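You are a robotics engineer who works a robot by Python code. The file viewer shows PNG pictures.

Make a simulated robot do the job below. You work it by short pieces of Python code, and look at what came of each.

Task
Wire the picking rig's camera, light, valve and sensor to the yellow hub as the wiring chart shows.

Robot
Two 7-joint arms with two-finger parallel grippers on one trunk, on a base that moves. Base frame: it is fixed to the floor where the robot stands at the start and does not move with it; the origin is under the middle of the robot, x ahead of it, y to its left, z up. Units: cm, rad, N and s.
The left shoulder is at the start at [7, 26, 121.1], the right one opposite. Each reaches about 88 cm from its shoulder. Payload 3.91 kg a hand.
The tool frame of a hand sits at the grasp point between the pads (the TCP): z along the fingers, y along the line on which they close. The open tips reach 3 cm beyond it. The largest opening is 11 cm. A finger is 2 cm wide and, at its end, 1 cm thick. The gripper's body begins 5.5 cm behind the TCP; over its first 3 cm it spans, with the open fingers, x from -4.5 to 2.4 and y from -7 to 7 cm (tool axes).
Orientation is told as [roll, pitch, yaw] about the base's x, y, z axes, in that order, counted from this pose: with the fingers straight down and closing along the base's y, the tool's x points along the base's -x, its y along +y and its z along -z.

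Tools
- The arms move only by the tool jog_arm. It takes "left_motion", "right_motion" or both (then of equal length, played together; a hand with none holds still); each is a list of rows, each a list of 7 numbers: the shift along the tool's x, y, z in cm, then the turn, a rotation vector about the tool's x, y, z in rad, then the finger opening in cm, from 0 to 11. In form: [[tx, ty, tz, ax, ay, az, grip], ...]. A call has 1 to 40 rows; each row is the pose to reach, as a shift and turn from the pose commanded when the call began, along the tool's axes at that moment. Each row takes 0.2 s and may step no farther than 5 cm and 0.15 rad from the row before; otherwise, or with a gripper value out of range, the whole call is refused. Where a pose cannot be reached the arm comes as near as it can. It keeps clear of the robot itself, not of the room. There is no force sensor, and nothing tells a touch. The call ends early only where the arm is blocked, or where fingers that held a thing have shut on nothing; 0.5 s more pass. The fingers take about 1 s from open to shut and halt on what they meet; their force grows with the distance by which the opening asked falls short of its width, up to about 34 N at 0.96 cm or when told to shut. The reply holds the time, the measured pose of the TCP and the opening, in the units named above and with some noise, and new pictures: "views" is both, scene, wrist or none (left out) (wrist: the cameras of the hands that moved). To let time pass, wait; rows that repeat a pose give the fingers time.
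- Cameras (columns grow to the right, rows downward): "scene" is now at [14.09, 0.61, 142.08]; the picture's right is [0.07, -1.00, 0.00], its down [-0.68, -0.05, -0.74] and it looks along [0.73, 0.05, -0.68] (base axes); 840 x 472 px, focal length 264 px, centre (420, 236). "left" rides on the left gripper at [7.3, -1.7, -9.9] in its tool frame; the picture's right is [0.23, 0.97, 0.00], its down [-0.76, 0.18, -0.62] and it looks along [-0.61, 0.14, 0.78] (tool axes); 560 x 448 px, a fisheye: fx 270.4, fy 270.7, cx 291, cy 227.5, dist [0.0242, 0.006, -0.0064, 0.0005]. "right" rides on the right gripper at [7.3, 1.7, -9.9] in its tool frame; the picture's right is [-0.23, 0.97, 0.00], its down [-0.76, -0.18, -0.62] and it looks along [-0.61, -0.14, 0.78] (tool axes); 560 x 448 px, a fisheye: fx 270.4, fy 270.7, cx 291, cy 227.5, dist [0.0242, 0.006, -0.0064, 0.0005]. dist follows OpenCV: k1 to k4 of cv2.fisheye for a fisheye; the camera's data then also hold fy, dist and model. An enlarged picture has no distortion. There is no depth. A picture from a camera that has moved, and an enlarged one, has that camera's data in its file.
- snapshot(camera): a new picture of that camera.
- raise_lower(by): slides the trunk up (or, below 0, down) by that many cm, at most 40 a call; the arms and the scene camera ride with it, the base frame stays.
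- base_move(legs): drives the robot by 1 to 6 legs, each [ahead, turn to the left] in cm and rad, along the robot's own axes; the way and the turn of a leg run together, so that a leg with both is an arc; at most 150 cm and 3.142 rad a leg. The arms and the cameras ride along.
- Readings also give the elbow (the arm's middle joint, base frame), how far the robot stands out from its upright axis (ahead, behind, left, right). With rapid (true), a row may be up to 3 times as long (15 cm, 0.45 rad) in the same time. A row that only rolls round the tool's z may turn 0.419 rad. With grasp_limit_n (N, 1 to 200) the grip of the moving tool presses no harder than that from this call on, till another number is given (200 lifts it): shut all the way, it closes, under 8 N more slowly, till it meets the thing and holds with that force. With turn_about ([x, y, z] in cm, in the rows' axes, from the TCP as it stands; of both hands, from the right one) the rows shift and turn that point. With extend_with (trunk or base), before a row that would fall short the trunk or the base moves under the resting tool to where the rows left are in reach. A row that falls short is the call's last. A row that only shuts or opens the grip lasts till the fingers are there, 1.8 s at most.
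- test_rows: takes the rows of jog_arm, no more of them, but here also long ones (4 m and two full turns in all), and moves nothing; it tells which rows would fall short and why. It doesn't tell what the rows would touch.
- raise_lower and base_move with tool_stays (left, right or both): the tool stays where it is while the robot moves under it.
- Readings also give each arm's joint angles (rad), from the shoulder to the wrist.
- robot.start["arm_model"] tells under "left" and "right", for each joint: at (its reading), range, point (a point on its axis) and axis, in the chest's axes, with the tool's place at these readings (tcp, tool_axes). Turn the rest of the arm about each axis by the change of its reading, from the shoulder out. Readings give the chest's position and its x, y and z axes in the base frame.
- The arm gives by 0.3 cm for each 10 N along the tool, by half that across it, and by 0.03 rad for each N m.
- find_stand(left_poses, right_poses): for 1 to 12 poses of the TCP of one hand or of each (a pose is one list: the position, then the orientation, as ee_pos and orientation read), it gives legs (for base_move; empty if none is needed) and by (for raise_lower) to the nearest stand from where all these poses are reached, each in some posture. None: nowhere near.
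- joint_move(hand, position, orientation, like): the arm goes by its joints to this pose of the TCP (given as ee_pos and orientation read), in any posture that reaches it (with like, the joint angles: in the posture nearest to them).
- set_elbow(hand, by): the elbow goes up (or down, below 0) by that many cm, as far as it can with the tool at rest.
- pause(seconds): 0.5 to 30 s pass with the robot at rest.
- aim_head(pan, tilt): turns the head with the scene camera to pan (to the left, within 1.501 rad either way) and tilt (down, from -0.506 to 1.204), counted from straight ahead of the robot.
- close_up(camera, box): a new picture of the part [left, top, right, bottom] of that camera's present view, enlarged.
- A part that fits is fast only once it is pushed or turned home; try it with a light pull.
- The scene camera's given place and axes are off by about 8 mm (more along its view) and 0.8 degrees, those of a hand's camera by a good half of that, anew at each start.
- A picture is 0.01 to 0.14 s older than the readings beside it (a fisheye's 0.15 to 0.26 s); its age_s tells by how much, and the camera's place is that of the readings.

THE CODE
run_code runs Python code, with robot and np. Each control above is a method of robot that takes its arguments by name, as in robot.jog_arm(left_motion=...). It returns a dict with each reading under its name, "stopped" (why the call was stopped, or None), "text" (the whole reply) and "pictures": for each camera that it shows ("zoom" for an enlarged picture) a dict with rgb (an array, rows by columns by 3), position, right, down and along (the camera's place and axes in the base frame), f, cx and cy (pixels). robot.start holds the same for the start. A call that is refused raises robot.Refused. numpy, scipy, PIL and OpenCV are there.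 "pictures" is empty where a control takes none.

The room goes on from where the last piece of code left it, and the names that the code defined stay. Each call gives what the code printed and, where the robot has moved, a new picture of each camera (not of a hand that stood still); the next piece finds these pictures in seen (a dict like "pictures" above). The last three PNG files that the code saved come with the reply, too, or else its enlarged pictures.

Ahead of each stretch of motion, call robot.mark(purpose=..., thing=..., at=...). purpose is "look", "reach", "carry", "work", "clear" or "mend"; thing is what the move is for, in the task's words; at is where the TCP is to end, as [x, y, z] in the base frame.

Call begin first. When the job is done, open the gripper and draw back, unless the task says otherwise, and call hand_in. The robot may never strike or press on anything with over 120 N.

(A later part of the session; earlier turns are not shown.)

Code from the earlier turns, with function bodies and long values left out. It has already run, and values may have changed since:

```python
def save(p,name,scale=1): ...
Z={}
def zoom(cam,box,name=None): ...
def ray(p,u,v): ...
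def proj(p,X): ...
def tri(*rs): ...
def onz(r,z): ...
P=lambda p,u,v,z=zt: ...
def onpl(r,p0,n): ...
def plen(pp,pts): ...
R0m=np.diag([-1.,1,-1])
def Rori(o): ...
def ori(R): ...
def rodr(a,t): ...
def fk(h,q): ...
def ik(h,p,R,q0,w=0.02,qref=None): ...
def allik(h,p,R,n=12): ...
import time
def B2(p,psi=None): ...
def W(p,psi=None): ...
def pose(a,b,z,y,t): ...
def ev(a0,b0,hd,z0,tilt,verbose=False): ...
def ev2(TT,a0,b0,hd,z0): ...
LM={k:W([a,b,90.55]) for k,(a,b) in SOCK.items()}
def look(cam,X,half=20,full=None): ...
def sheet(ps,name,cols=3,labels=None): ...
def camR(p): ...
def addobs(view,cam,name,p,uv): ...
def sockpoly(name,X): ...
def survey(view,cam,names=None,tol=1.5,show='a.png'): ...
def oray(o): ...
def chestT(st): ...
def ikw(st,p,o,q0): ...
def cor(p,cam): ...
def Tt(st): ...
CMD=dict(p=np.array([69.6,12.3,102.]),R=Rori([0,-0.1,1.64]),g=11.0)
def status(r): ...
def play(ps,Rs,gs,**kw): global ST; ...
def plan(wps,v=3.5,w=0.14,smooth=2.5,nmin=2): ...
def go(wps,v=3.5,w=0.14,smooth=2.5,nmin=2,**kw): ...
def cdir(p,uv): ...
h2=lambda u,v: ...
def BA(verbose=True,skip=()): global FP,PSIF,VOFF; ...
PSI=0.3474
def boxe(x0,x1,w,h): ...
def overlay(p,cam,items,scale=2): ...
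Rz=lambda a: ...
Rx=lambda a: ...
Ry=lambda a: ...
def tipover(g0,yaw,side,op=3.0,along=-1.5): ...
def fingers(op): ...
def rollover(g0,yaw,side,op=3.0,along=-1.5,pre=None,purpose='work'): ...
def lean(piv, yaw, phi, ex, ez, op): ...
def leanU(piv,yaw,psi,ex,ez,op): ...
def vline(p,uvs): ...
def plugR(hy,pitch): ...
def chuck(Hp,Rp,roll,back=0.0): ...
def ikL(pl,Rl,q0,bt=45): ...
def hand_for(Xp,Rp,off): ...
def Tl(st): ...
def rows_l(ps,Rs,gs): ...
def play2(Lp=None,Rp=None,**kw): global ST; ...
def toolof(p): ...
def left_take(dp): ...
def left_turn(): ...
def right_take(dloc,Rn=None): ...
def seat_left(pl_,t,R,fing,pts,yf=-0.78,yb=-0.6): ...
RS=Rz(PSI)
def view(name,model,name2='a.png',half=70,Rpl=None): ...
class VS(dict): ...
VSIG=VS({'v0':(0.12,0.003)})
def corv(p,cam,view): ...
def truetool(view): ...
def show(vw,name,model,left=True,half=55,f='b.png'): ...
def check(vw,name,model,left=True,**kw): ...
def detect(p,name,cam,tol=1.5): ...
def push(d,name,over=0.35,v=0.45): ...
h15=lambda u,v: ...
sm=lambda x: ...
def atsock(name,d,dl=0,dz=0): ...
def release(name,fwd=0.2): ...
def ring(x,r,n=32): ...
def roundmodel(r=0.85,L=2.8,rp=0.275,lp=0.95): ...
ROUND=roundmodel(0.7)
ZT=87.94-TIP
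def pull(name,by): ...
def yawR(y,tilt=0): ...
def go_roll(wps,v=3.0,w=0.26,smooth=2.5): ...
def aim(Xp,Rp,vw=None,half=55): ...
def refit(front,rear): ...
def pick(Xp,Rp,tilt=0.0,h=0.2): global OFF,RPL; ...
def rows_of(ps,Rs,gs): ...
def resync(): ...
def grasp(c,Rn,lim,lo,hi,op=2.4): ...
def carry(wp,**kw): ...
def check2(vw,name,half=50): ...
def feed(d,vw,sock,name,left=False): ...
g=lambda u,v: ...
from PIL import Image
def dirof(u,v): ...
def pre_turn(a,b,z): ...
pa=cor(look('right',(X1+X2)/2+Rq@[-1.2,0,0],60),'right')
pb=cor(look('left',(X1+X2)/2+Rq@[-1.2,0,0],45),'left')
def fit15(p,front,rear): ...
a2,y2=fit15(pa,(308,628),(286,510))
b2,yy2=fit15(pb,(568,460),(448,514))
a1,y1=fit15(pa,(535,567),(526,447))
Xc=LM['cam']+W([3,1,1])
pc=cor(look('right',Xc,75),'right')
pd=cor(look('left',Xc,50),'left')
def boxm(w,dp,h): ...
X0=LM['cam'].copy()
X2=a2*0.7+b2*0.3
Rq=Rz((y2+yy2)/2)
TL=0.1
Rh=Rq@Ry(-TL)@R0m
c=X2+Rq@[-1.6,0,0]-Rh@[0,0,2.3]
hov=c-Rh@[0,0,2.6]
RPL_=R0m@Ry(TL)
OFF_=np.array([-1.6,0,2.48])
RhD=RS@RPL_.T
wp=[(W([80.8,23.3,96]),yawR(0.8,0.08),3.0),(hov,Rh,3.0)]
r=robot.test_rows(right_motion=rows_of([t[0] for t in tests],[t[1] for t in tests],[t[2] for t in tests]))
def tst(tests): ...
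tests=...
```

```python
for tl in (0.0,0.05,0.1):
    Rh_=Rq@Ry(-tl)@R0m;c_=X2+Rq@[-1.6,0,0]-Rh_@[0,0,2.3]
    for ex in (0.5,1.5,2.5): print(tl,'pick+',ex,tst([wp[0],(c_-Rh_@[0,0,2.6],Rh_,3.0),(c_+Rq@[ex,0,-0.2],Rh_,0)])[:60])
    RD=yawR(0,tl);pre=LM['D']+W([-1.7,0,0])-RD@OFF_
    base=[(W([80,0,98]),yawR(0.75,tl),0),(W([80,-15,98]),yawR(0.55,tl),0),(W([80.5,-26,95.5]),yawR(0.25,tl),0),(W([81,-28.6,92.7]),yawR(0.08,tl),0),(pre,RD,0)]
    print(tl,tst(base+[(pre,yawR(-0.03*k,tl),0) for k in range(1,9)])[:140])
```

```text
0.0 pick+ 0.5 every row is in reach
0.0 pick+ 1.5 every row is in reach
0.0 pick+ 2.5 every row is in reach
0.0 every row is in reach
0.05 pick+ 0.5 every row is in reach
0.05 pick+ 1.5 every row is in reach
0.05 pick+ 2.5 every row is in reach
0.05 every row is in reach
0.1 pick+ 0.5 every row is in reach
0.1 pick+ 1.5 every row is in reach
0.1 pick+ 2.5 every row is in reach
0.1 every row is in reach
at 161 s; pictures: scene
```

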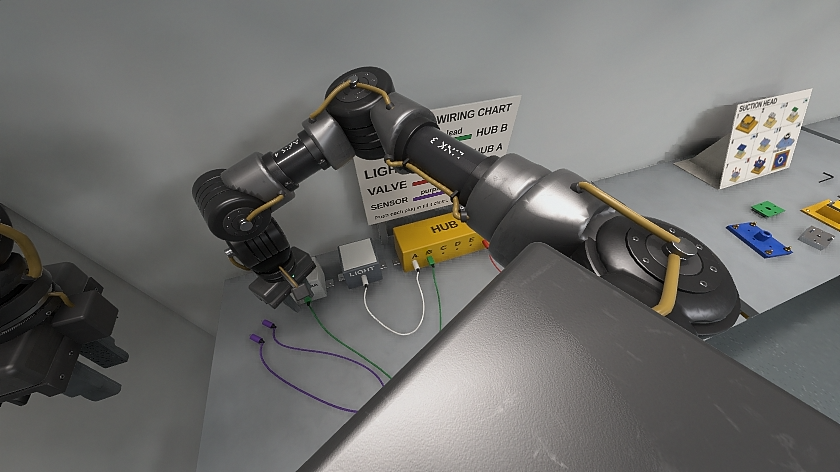

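```python
TL=0.0
Rh=Rq@Ry(-TL)@R0m;c=X2+Rq@[-1.6,0,0]-Rh@[0,0,2.3];hov=c-Rh@[0,0,2.6]
wp=[(W([81.3,23.8,96.5]),yawR(0.8,TL),3.0),(hov,Rh,3.0)]
robot.mark(purpose='reach',thing='purple plug',at=[float(x) for x in c])
carry(wp)
time.sleep(0.5)
aim(X2,Rq,None,55)
```

```text
9 every row is in reach
stopped None | t 163.1 | bench tcp [83.011 25.97  90.63 ] ori [0.    0.004 0.817] | err [-0.057  0.024 -0.032] [-2.9  2.7 -2.3] | grip 2.96 | q [1.45, -0.337, -2.131, 0.702, -1.133, 0.312, 2.304] chest [30.43, 9.81, 131.36]
at 163 s; pictures: scene, right, a.png
```

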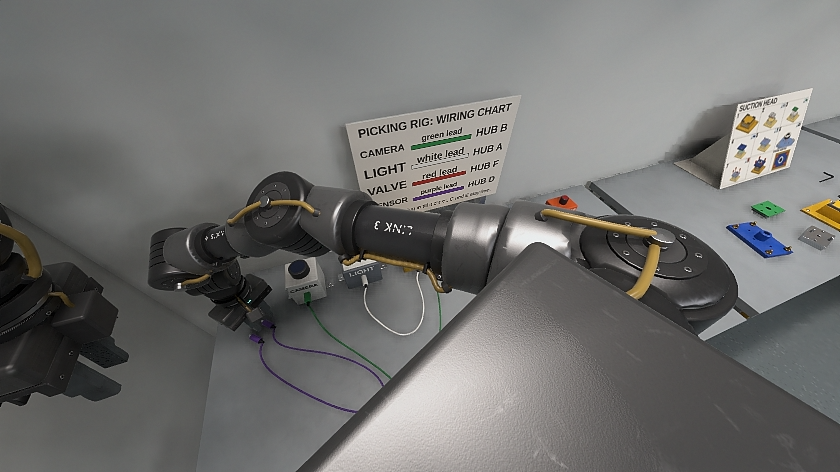

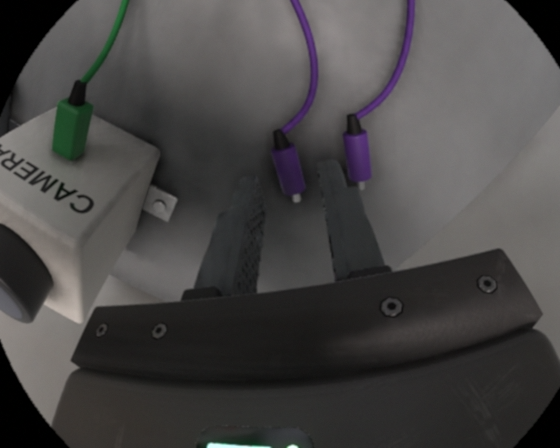

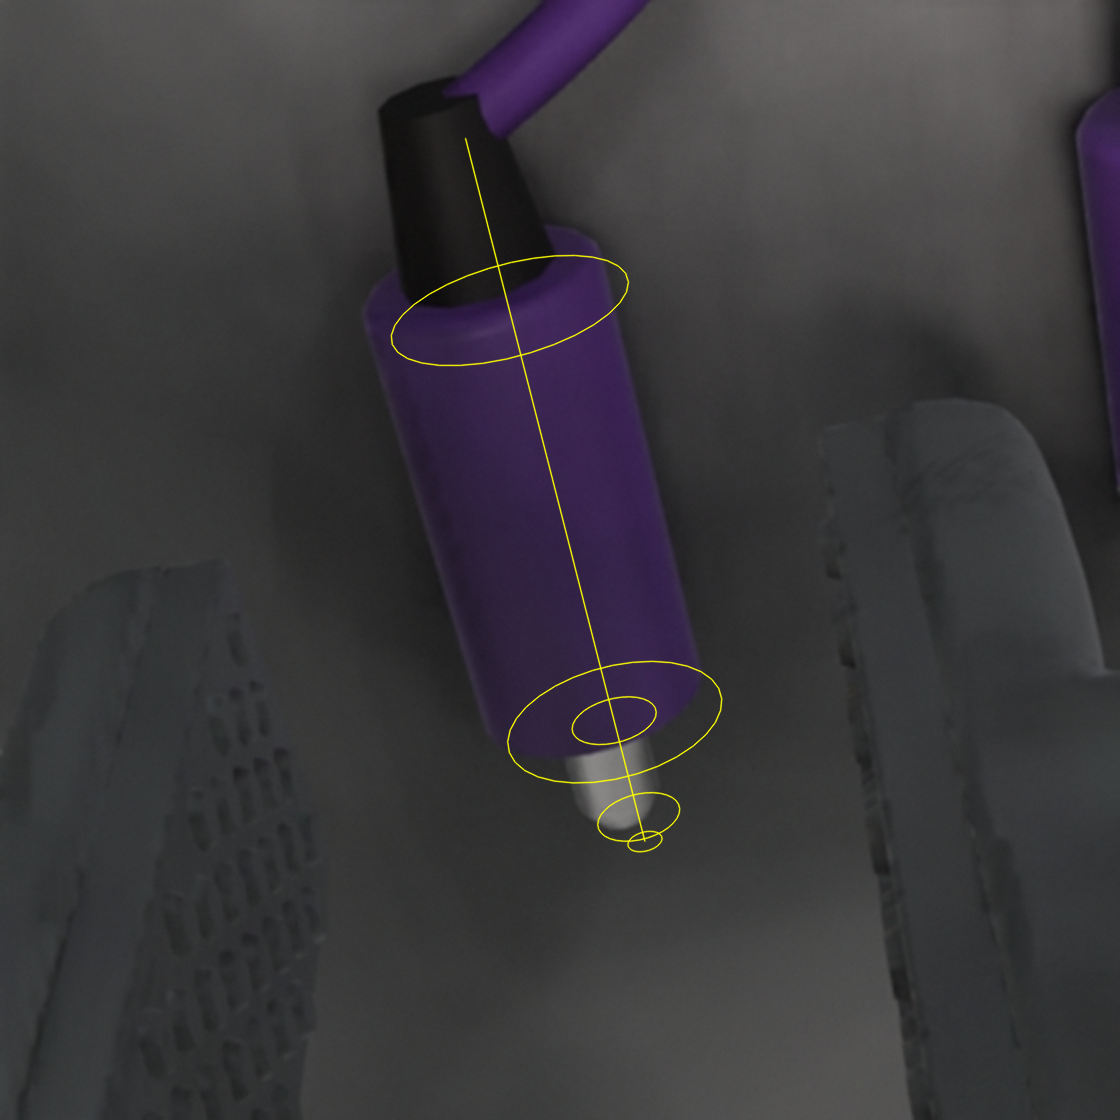

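```python
X2,Rq=refit((592,699),(483,282))
pick(X2,Rq,0.0,0.2)
```

```text
plug [84.11  26.914 85.762] yaw 0.8203650420616266 len 2.803592004404106
stopped None | t 164.9 | bench tcp [82.956 25.554 88.1  ] ori [0.    0.006 0.817] | err [-0.063 -0.19  -0.04 ] [-4.4  4.1 -3.8] | grip 1.26 | q [1.395, -0.349, -2.162, 0.644, -1.103, 0.311, 2.279] chest [30.44, 9.81, 131.36]
OFF [-1.828  0.     2.244] tilt -0.004517771011499194
at 165 s; pictures: scene, right, a.png
```

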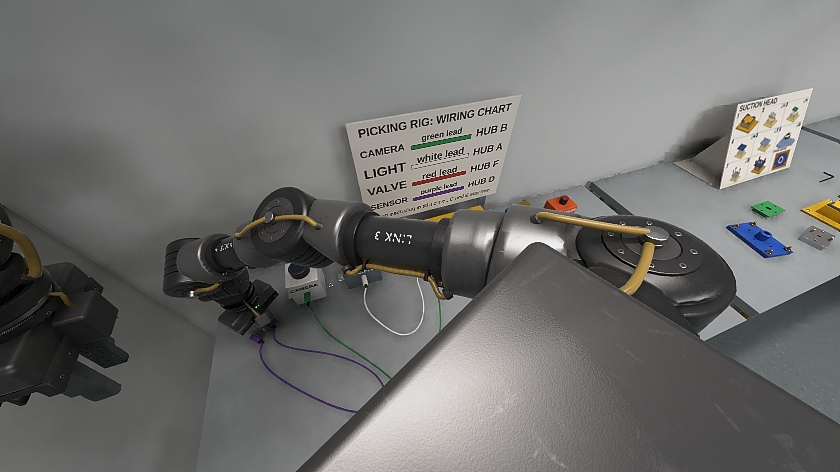

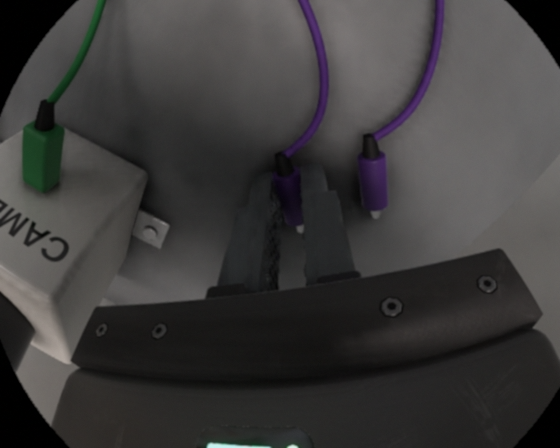

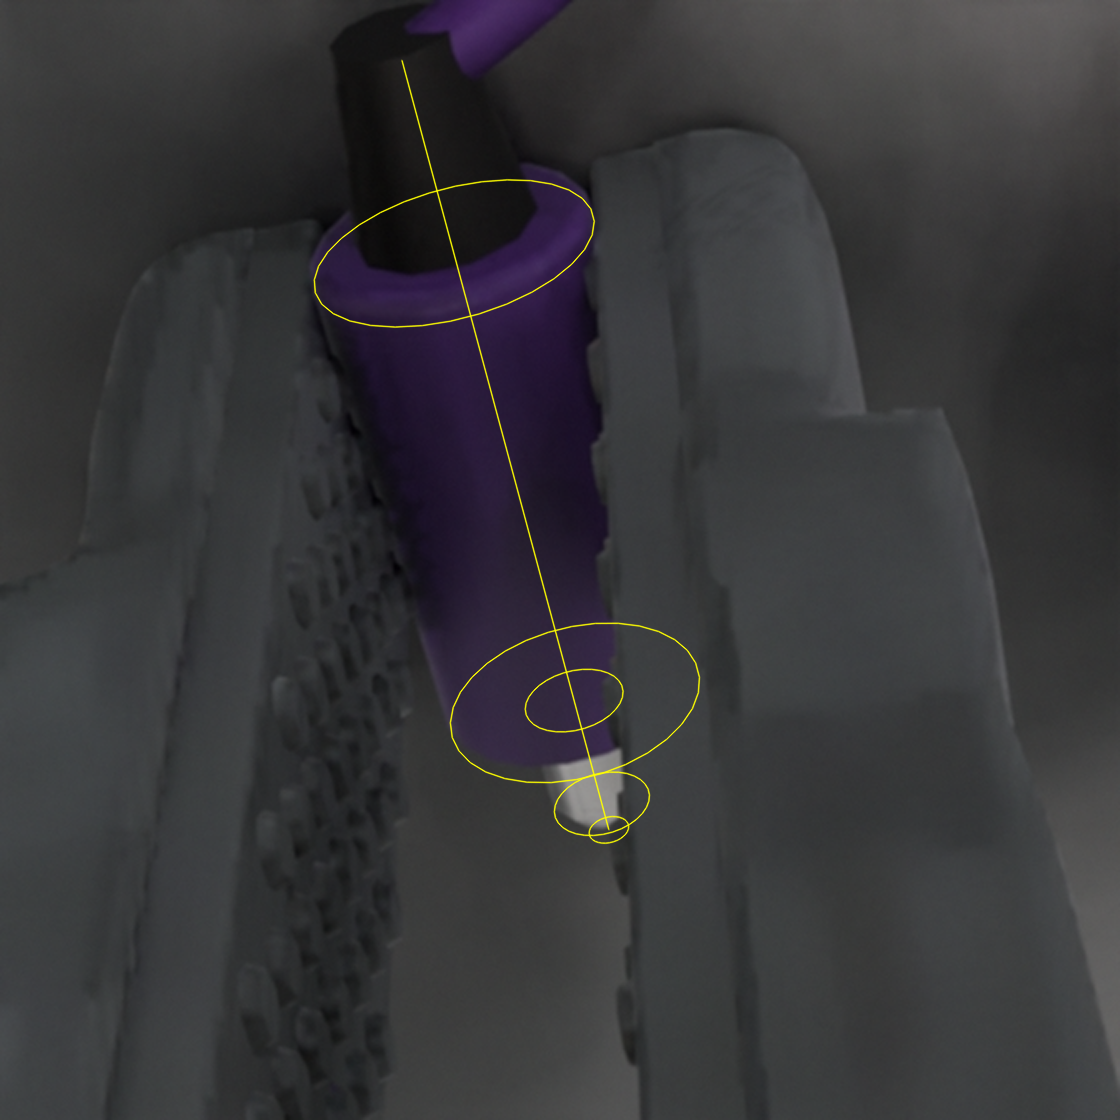

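```python
OFF=np.array([-1.74,0,2.28]);RPL=R0m@Ry(-0.003)
pre=atsock('D',1.6,0.03,0.08)
robot.mark(purpose='carry',thing='purple plug to hub D',at=[float(x) for x in pre[0]])
wp=[(CMD['p']+W([-0.3,-0.3,4.5]),None,0),(W([80.8,21.5,96.5]),yawR(0.82),0),(W([80,0,98]),yawR(0.75),0),(W([80,-15,98]),yawR(0.52),0),(W([80.3,-26.5,95.5]),yawR(0.2),0),(W([80.8,-28.6,92.4]),yawR(0.04),0),pre]
carry(wp)
time.sleep(0.6)
d=check2('v42','D');print(d)
```

```text
25 every row is in reach
stopped None | t 170.3 | bench tcp [ 82.794 -28.851  92.15 ] ori [-0.004  0.002  0.001] | err [-0.139 -0.284  0.129] [-4.  -1.   0.6] | grip 1.26 | q [1.567, 1.237, -2.1, 2.068, -1.101, -0.244, 2.752] chest [30.45, 9.77, 131.32]
['C 0.09', 'sens 0.11']
['C 0.07'] None
psi 0.3476 rms 0.31 worst [('v12', 'right', 'C', 1.3), ('v3', 'right', 'B', 1.2), ('v5', 'right', 'B', 1.2)]
right cal [-0.005  0.006  0.801] [-3.823 -2.729 -2.323] sd [0.018 0.068 0.079] [1.531 0.961 0.946] finger [0.984 0.12  2.884] [0.013 0.019 0.11 ] 0.93 B [ 86.266 -19.585  89.655]
plug origin - socket (bench axes) [-1.727 -0.279  0.063] plug ori [-0.004  0.001  0.001]
[-1.727 -0.279  0.063]
at 170 s; pictures: scene, right, b.png, c.png
```

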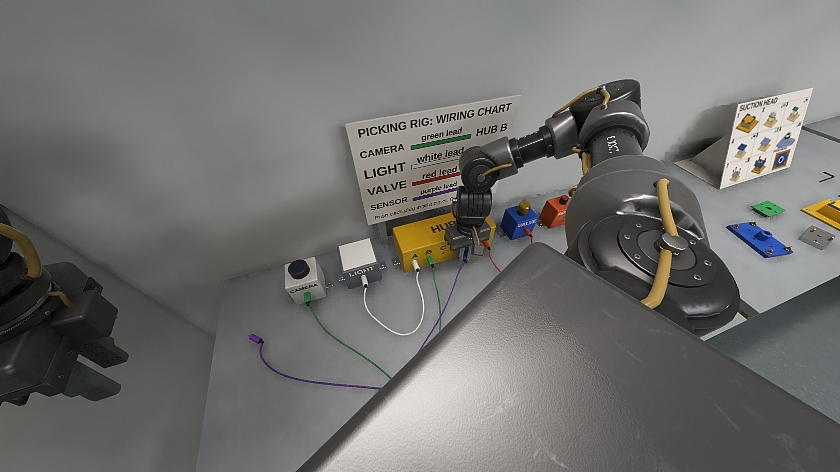

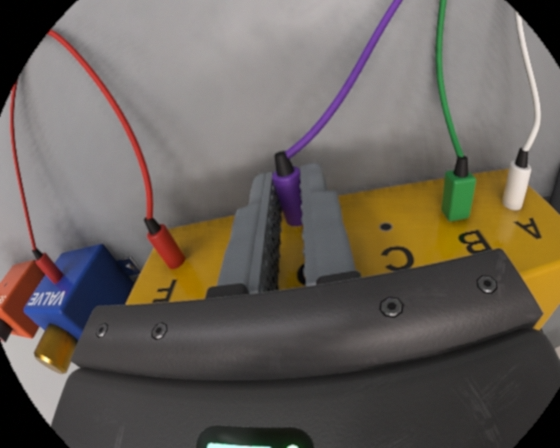

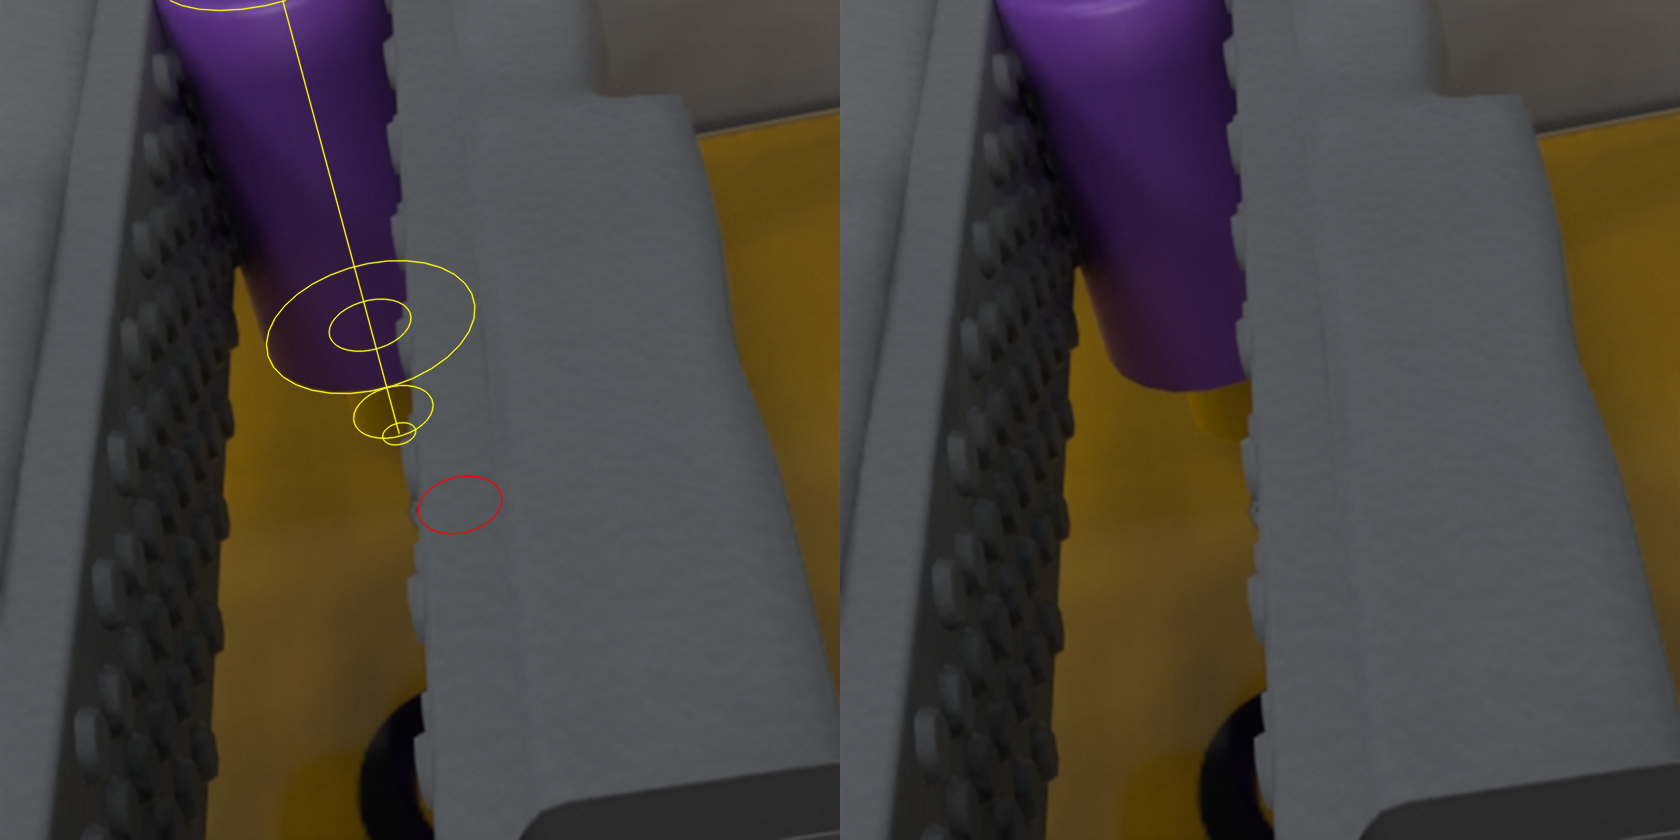

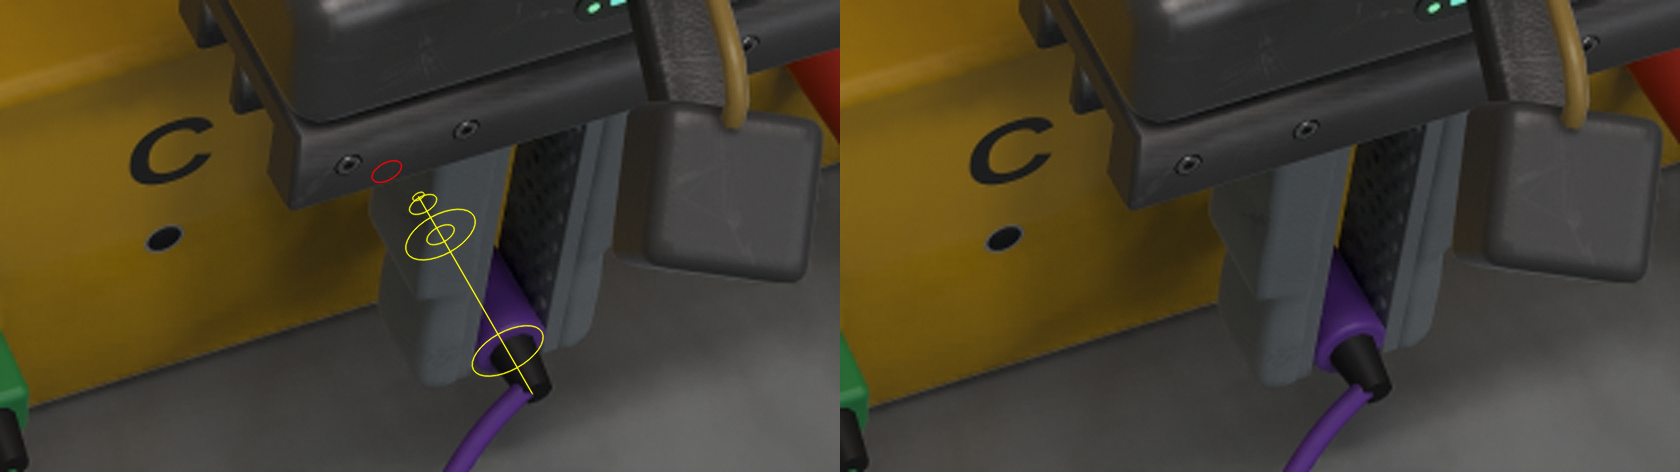

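```python
OFF=np.array([-1.73,0,2.29])
tg=CMD['p']+W([0.6,0.27,-0.04])
robot.mark(purpose='work',thing='purple plug into hub D',at=[float(x) for x in tg+W([1.2,0,0])])
go([(tg,None,0)],v=0.45,smooth=1.5)
time.sleep(0.6)
d=check2('v43','D');print(d)
```

```text
stopped None | t 171.4 | bench tcp [ 83.364 -28.568  92.08 ] ori [-0.004  0.002  0.001] | err [-0.168 -0.271  0.099] [-4.  -1.   0.6] | grip 1.26 | q [1.567, 1.225, -2.093, 2.051, -1.101, -0.234, 2.751] chest [30.44, 9.77, 131.32]
['C 0.05']
['C 0.14'] None
psi 0.3477 rms 0.31 worst [('v12', 'right', 'C', 1.3), ('v3', 'right', 'B', 1.2), ('v5', 'right', 'B', 1.2)]
right cal [-0.005  0.006  0.803] [-3.816 -2.742 -2.334] sd [0.018 0.068 0.079] [1.53 0.96 0.94] finger [0.983 0.119 2.884] [0.013 0.019 0.11 ] 0.92 B [ 86.266 -19.583  89.654]
plug origin - socket (bench axes) [-1.237 -0.002  0.206] plug ori [-0.005 -0.002  0.002]
[-1.237 -0.002  0.206]
at 171 s; pictures: scene, right, b.png, c.png
```

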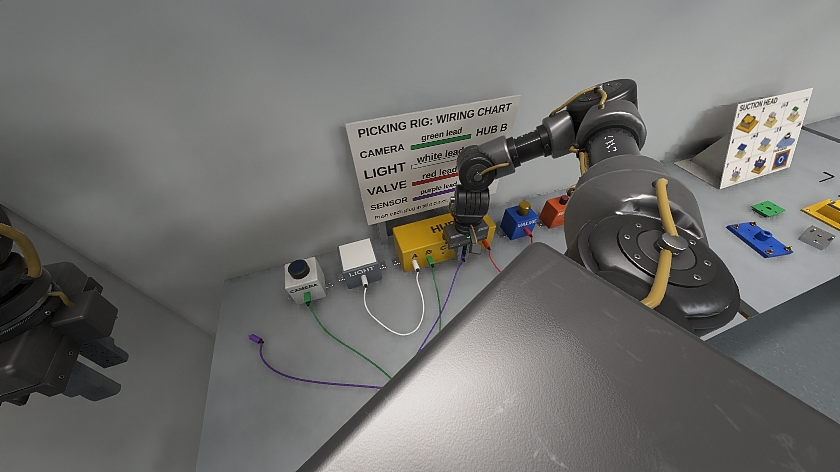

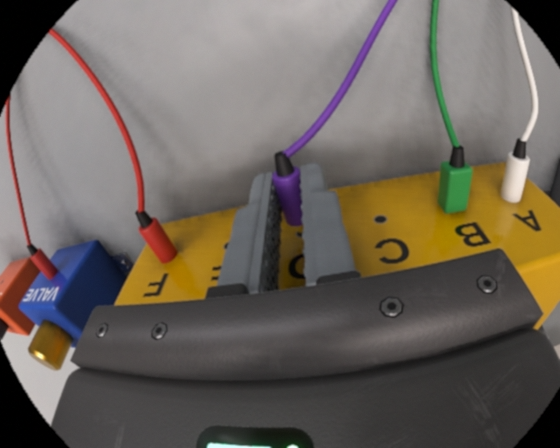

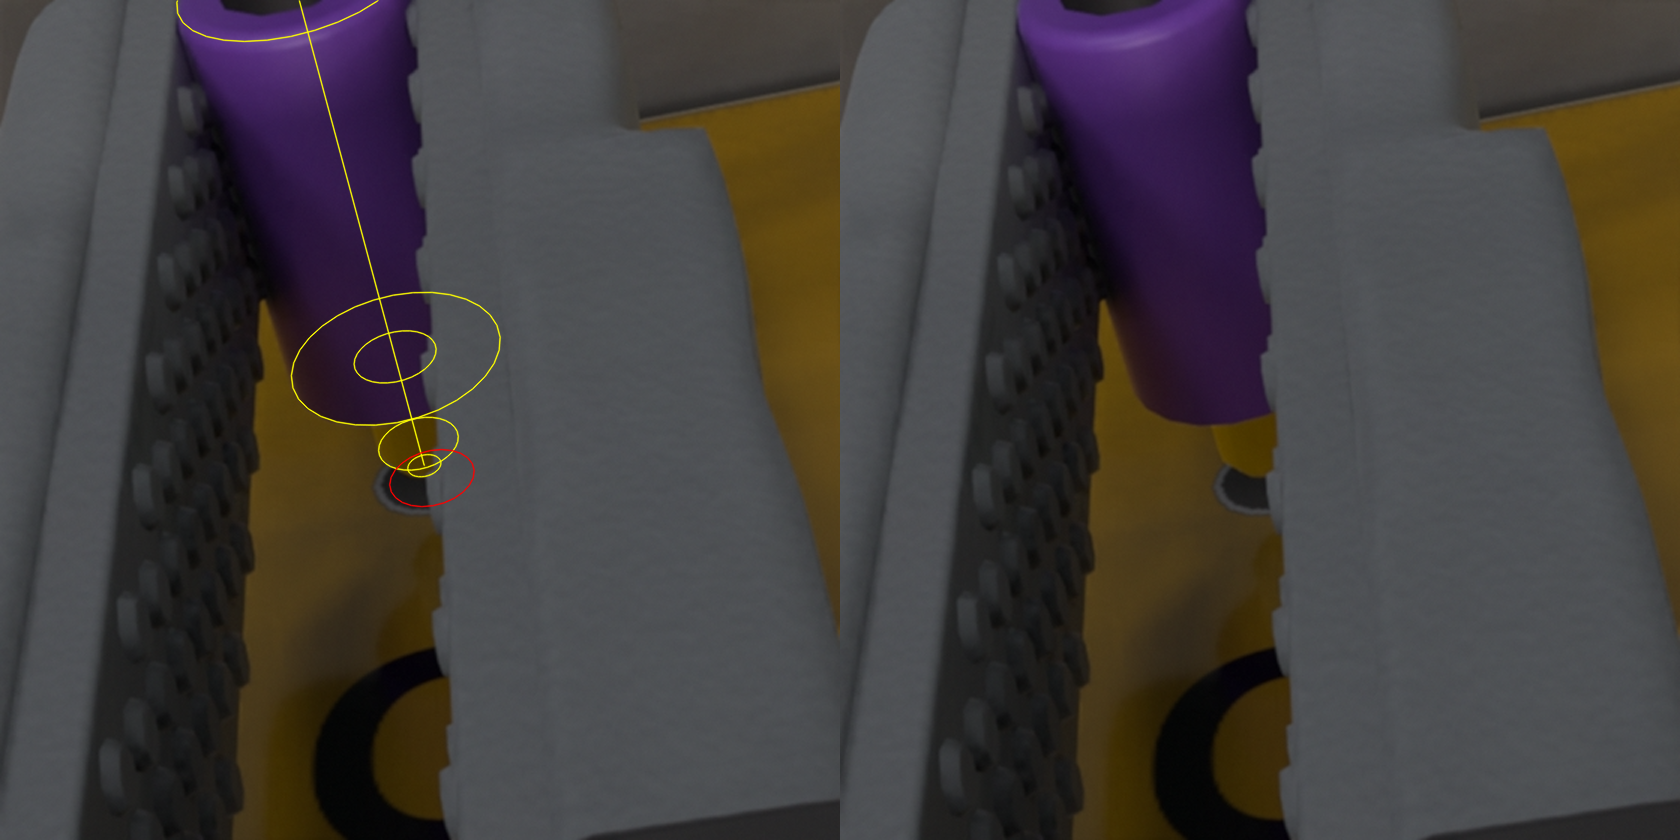

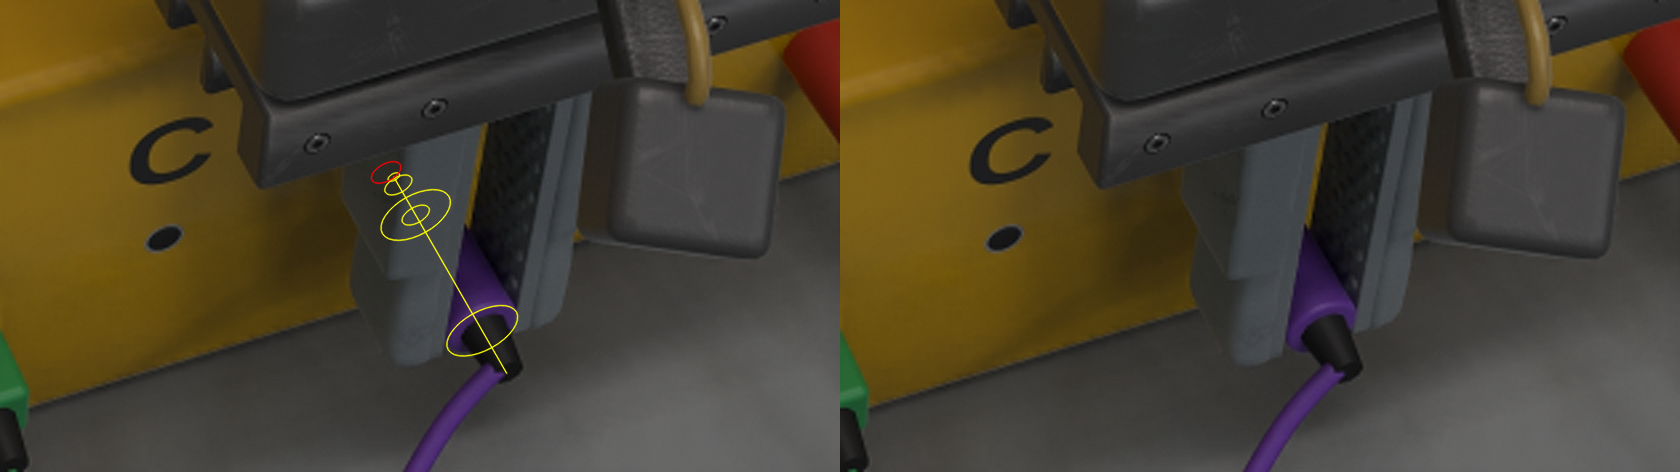

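```python
d=np.array([-1.215,0.005,0.17])
p0=CMD['p']+W([0,-d[1],-d[2]]);tg=p0+W([-d[0]-0.4,0,0])
robot.mark(purpose='work',thing='purple plug into hub D',at=[float(x) for x in tg+W([0.45,0,0])])
go([(p0+W([0.12,0,0]),None,0),(tg,None,0)],v=0.35,smooth=1.0)
time.sleep(0.5)
VSIG['v44']=(0.1,0.004);d=check('v44','D',ROUND,half=50,left=False,f='a.png')
```

```text
stopped None | t 172.4 | bench tcp [ 84.078 -28.593  91.88 ] ori [-0.008  0.008  0.003] | err [-0.269 -0.291  0.069] [-8.   5.   2.6] | grip 1.26 | q [1.562, 1.211, -2.089, 2.016, -1.098, -0.216, 2.733] chest [30.42, 9.76, 131.26]
['C 0.10', 'E 0.04'] None
psi 0.3477 rms 0.31 worst [('v12', 'right', 'C', 1.3), ('v3', 'right', 'B', 1.2), ('v5', 'right', 'B', 1.2)]
right cal [-0.005  0.007  0.802] [-3.806 -2.739 -2.305] sd [0.018 0.068 0.079] [1.528 0.959 0.934] finger [0.983 0.119 2.883] [0.013 0.019 0.11 ] 0.92 B [ 86.266 -19.583  89.654]
plug origin - socket (bench axes) [-0.616 -0.009 -0.08 ] plug ori [-0.006  0.002  0.   ]
at 172 s; pictures: scene, right, a.png
```

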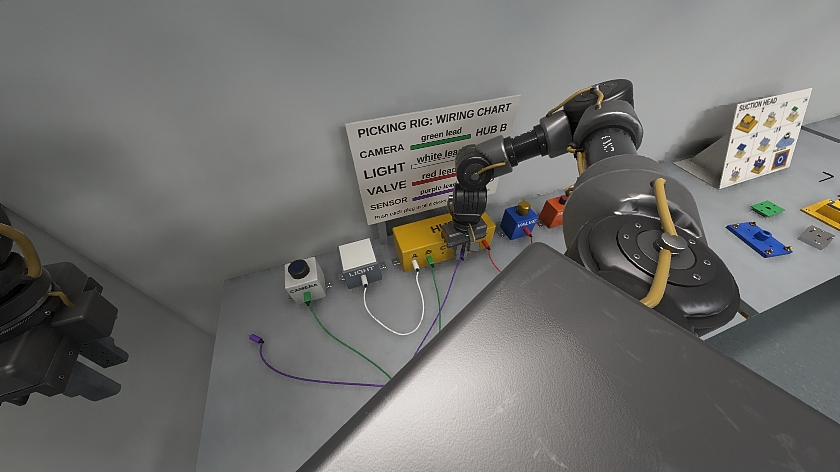

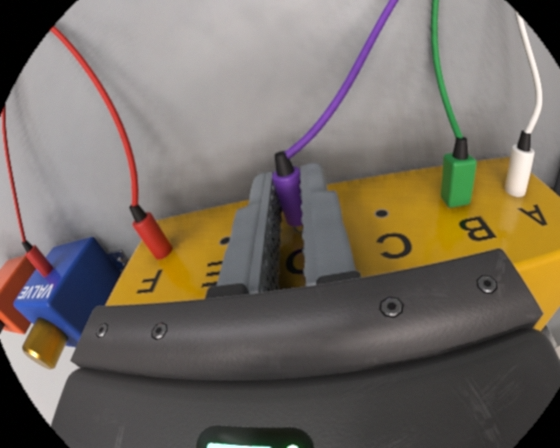

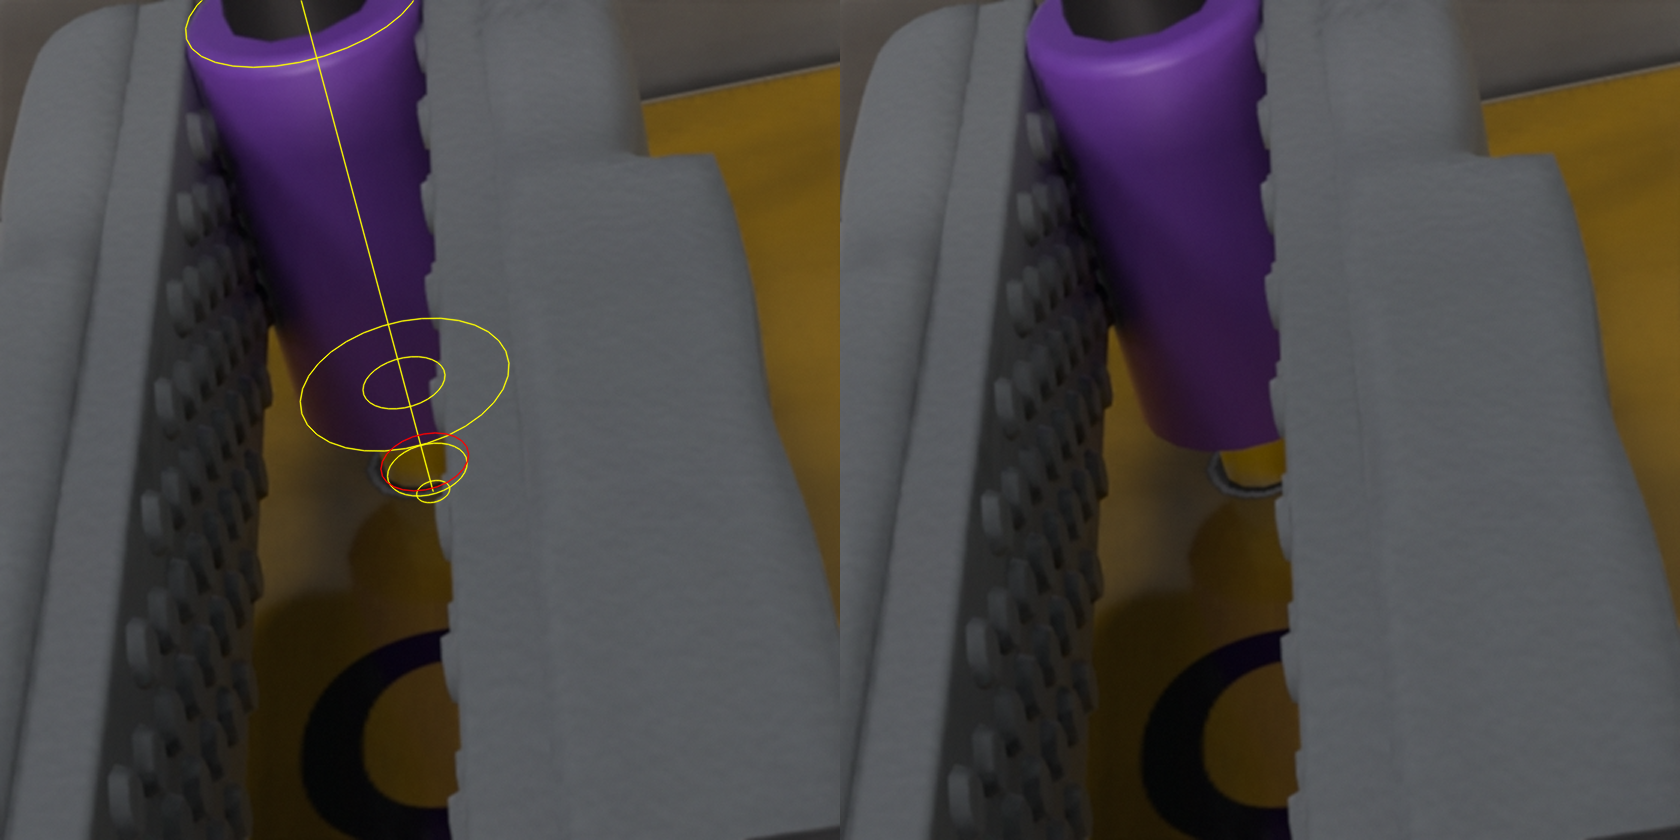

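```python
go([(CMD['p']+W([1.25,0,0]),None,0)],v=0.4,smooth=1.5)
time.sleep(0.4)
VSIG['v45']=(0.12,0.006);d=check('v45','D',ROUND,half=55,left=False)
```

```text
stopped None | t 173.7 | bench tcp [ 84.694 -28.507  91.91 ] ori [-0.006  0.02   0.005] | err [-0.903 -0.205  0.099] [-6.  17.   4.7] | grip 1.26 | q [1.56, 1.199, -2.082, 1.977, -1.101, -0.185, 2.709] chest [30.27, 9.69, 131.33]
['C 0.10', 'E 0.07'] None
psi 0.3477 rms 0.3 worst [('v12', 'right', 'C', 1.3), ('v3', 'right', 'B', 1.2), ('v5', 'right', 'B', 1.2)]
right cal [-0.005  0.006  0.803] [-3.804 -2.74  -2.318] sd [0.018 0.068 0.079] [1.527 0.959 0.931] finger [0.983 0.119 2.884] [0.013 0.018 0.11 ] 0.92 B [ 86.266 -19.583  89.653]
plug origin - socket (bench axes) [ 0.092 -0.012 -0.064] plug ori [-0.007  0.017  0.003]
at 174 s; pictures: scene, right, b.png
```

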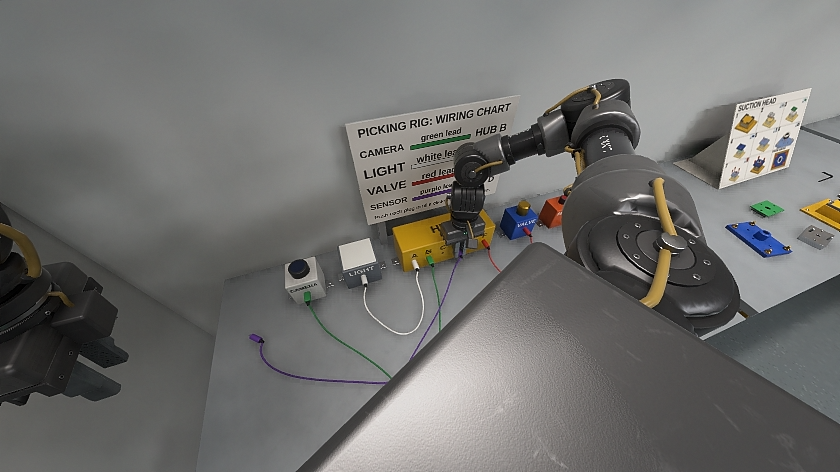

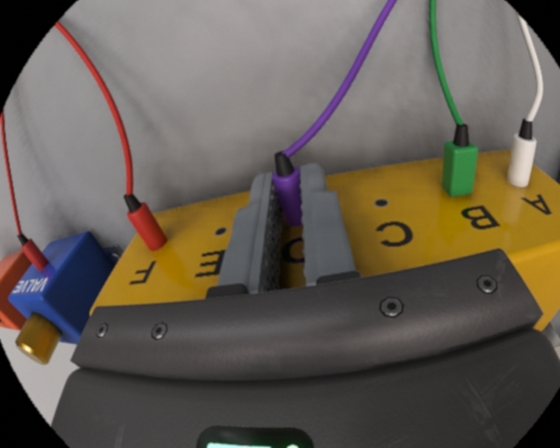

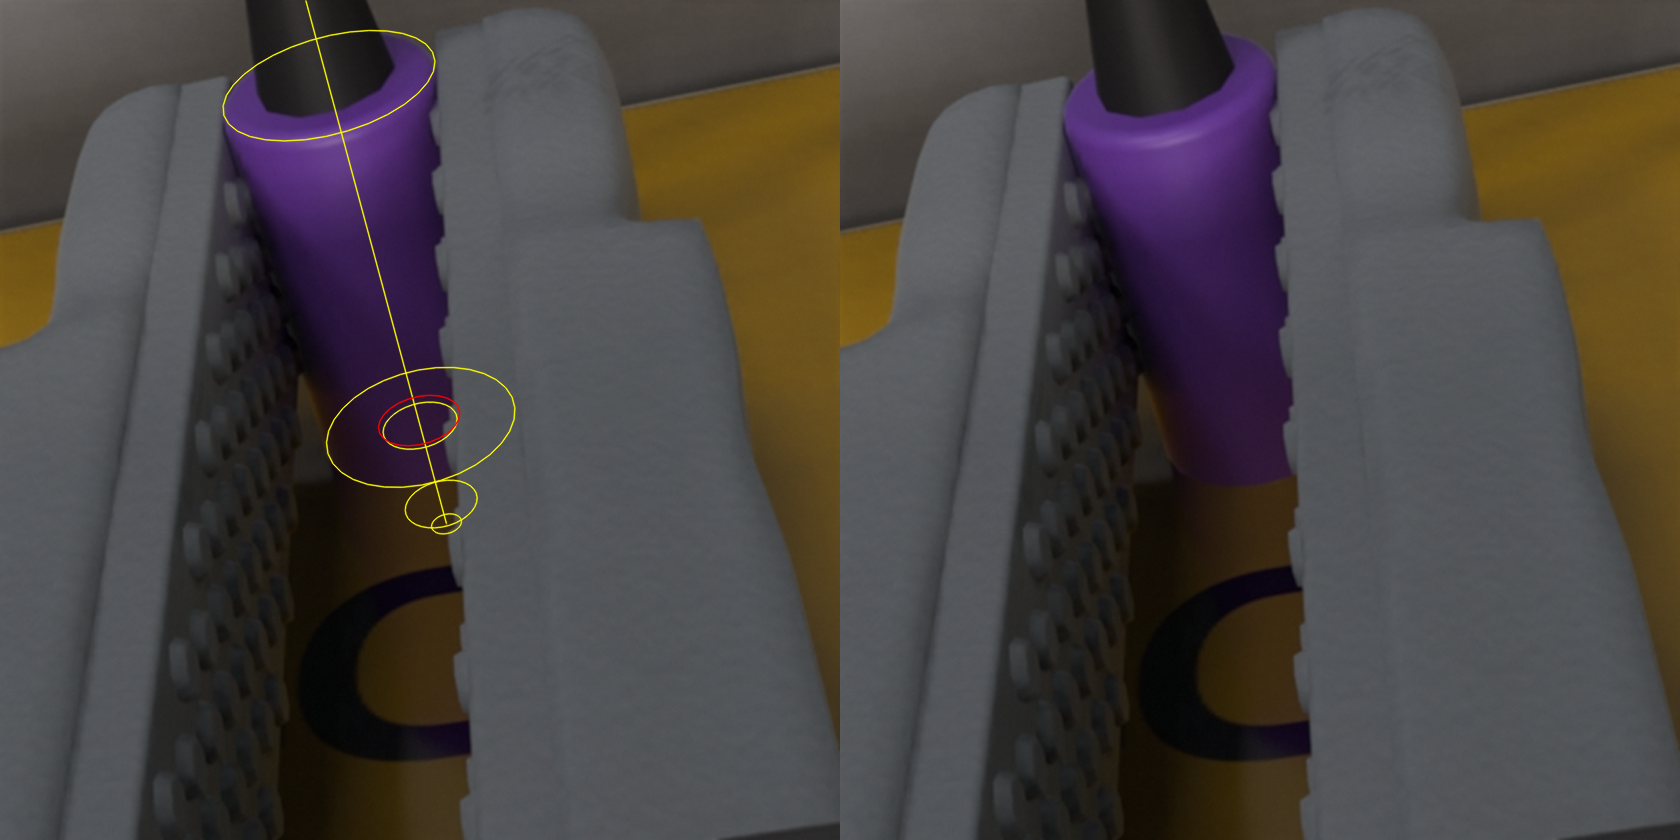

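```python
pull('purple plug in hub D',1.02)
time.sleep(0.4)
VSIG['v46']=(0.12,0.006);d2=check('v46','D',ROUND,half=55,left=False)
X1=a1+W([0.03,-0.24,0]);Rq=Rz(PSI+0.82)
pb=cor(look('left',X1+Rq@[-1.2,0,0],45),'left');ps=cor(look('scene',X1+Rq@[-1.2,0,0],22),'scene')
sheet([overlay(pb,'left',[(ROUND,X1,Rq,(255,255,0))],1.5),overlay(ps,'scene',[(ROUND,X1,Rq,(255,255,0))],1)],'a.png')
pl=robot.snapshot(camera='left')['pictures']['left'];Image.fromarray(pl['rgb']).resize((1120,896),Image.LANCZOS).save('c.png')
```

```text
stopped None | t 174.7 | bench tcp [ 84.656 -28.494  91.88 ] ori [-0.009  0.001 -0.   ] | err [ 0.079 -0.192  0.069] [-9.  -2.  -0.4] | grip 1.26 | q [1.557, 1.208, -2.079, 2.005, -1.101, -0.218, 2.728] chest [30.56, 9.66, 131.3]
['C 0.11', 'E 0.08'] None
psi 0.3477 rms 0.3 worst [('v12', 'right', 'C', 1.3), ('v3', 'right', 'B', 1.2), ('v5', 'right', 'B', 1.2)]
right cal [-0.005  0.005  0.805] [-3.809 -2.745 -2.367] sd [0.018 0.068 0.079] [1.526 0.959 0.929] finger [0.983 0.119 2.885] [0.013 0.018 0.11 ] 0.91 B [ 86.267 -19.581  89.652]
plug origin - socket (bench axes) [ 0.092 -0.008 -0.071] plug ori [-0.01  -0.002 -0.001]
at 175 s; pictures: scene, left, b.png, a.png, c.png
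```

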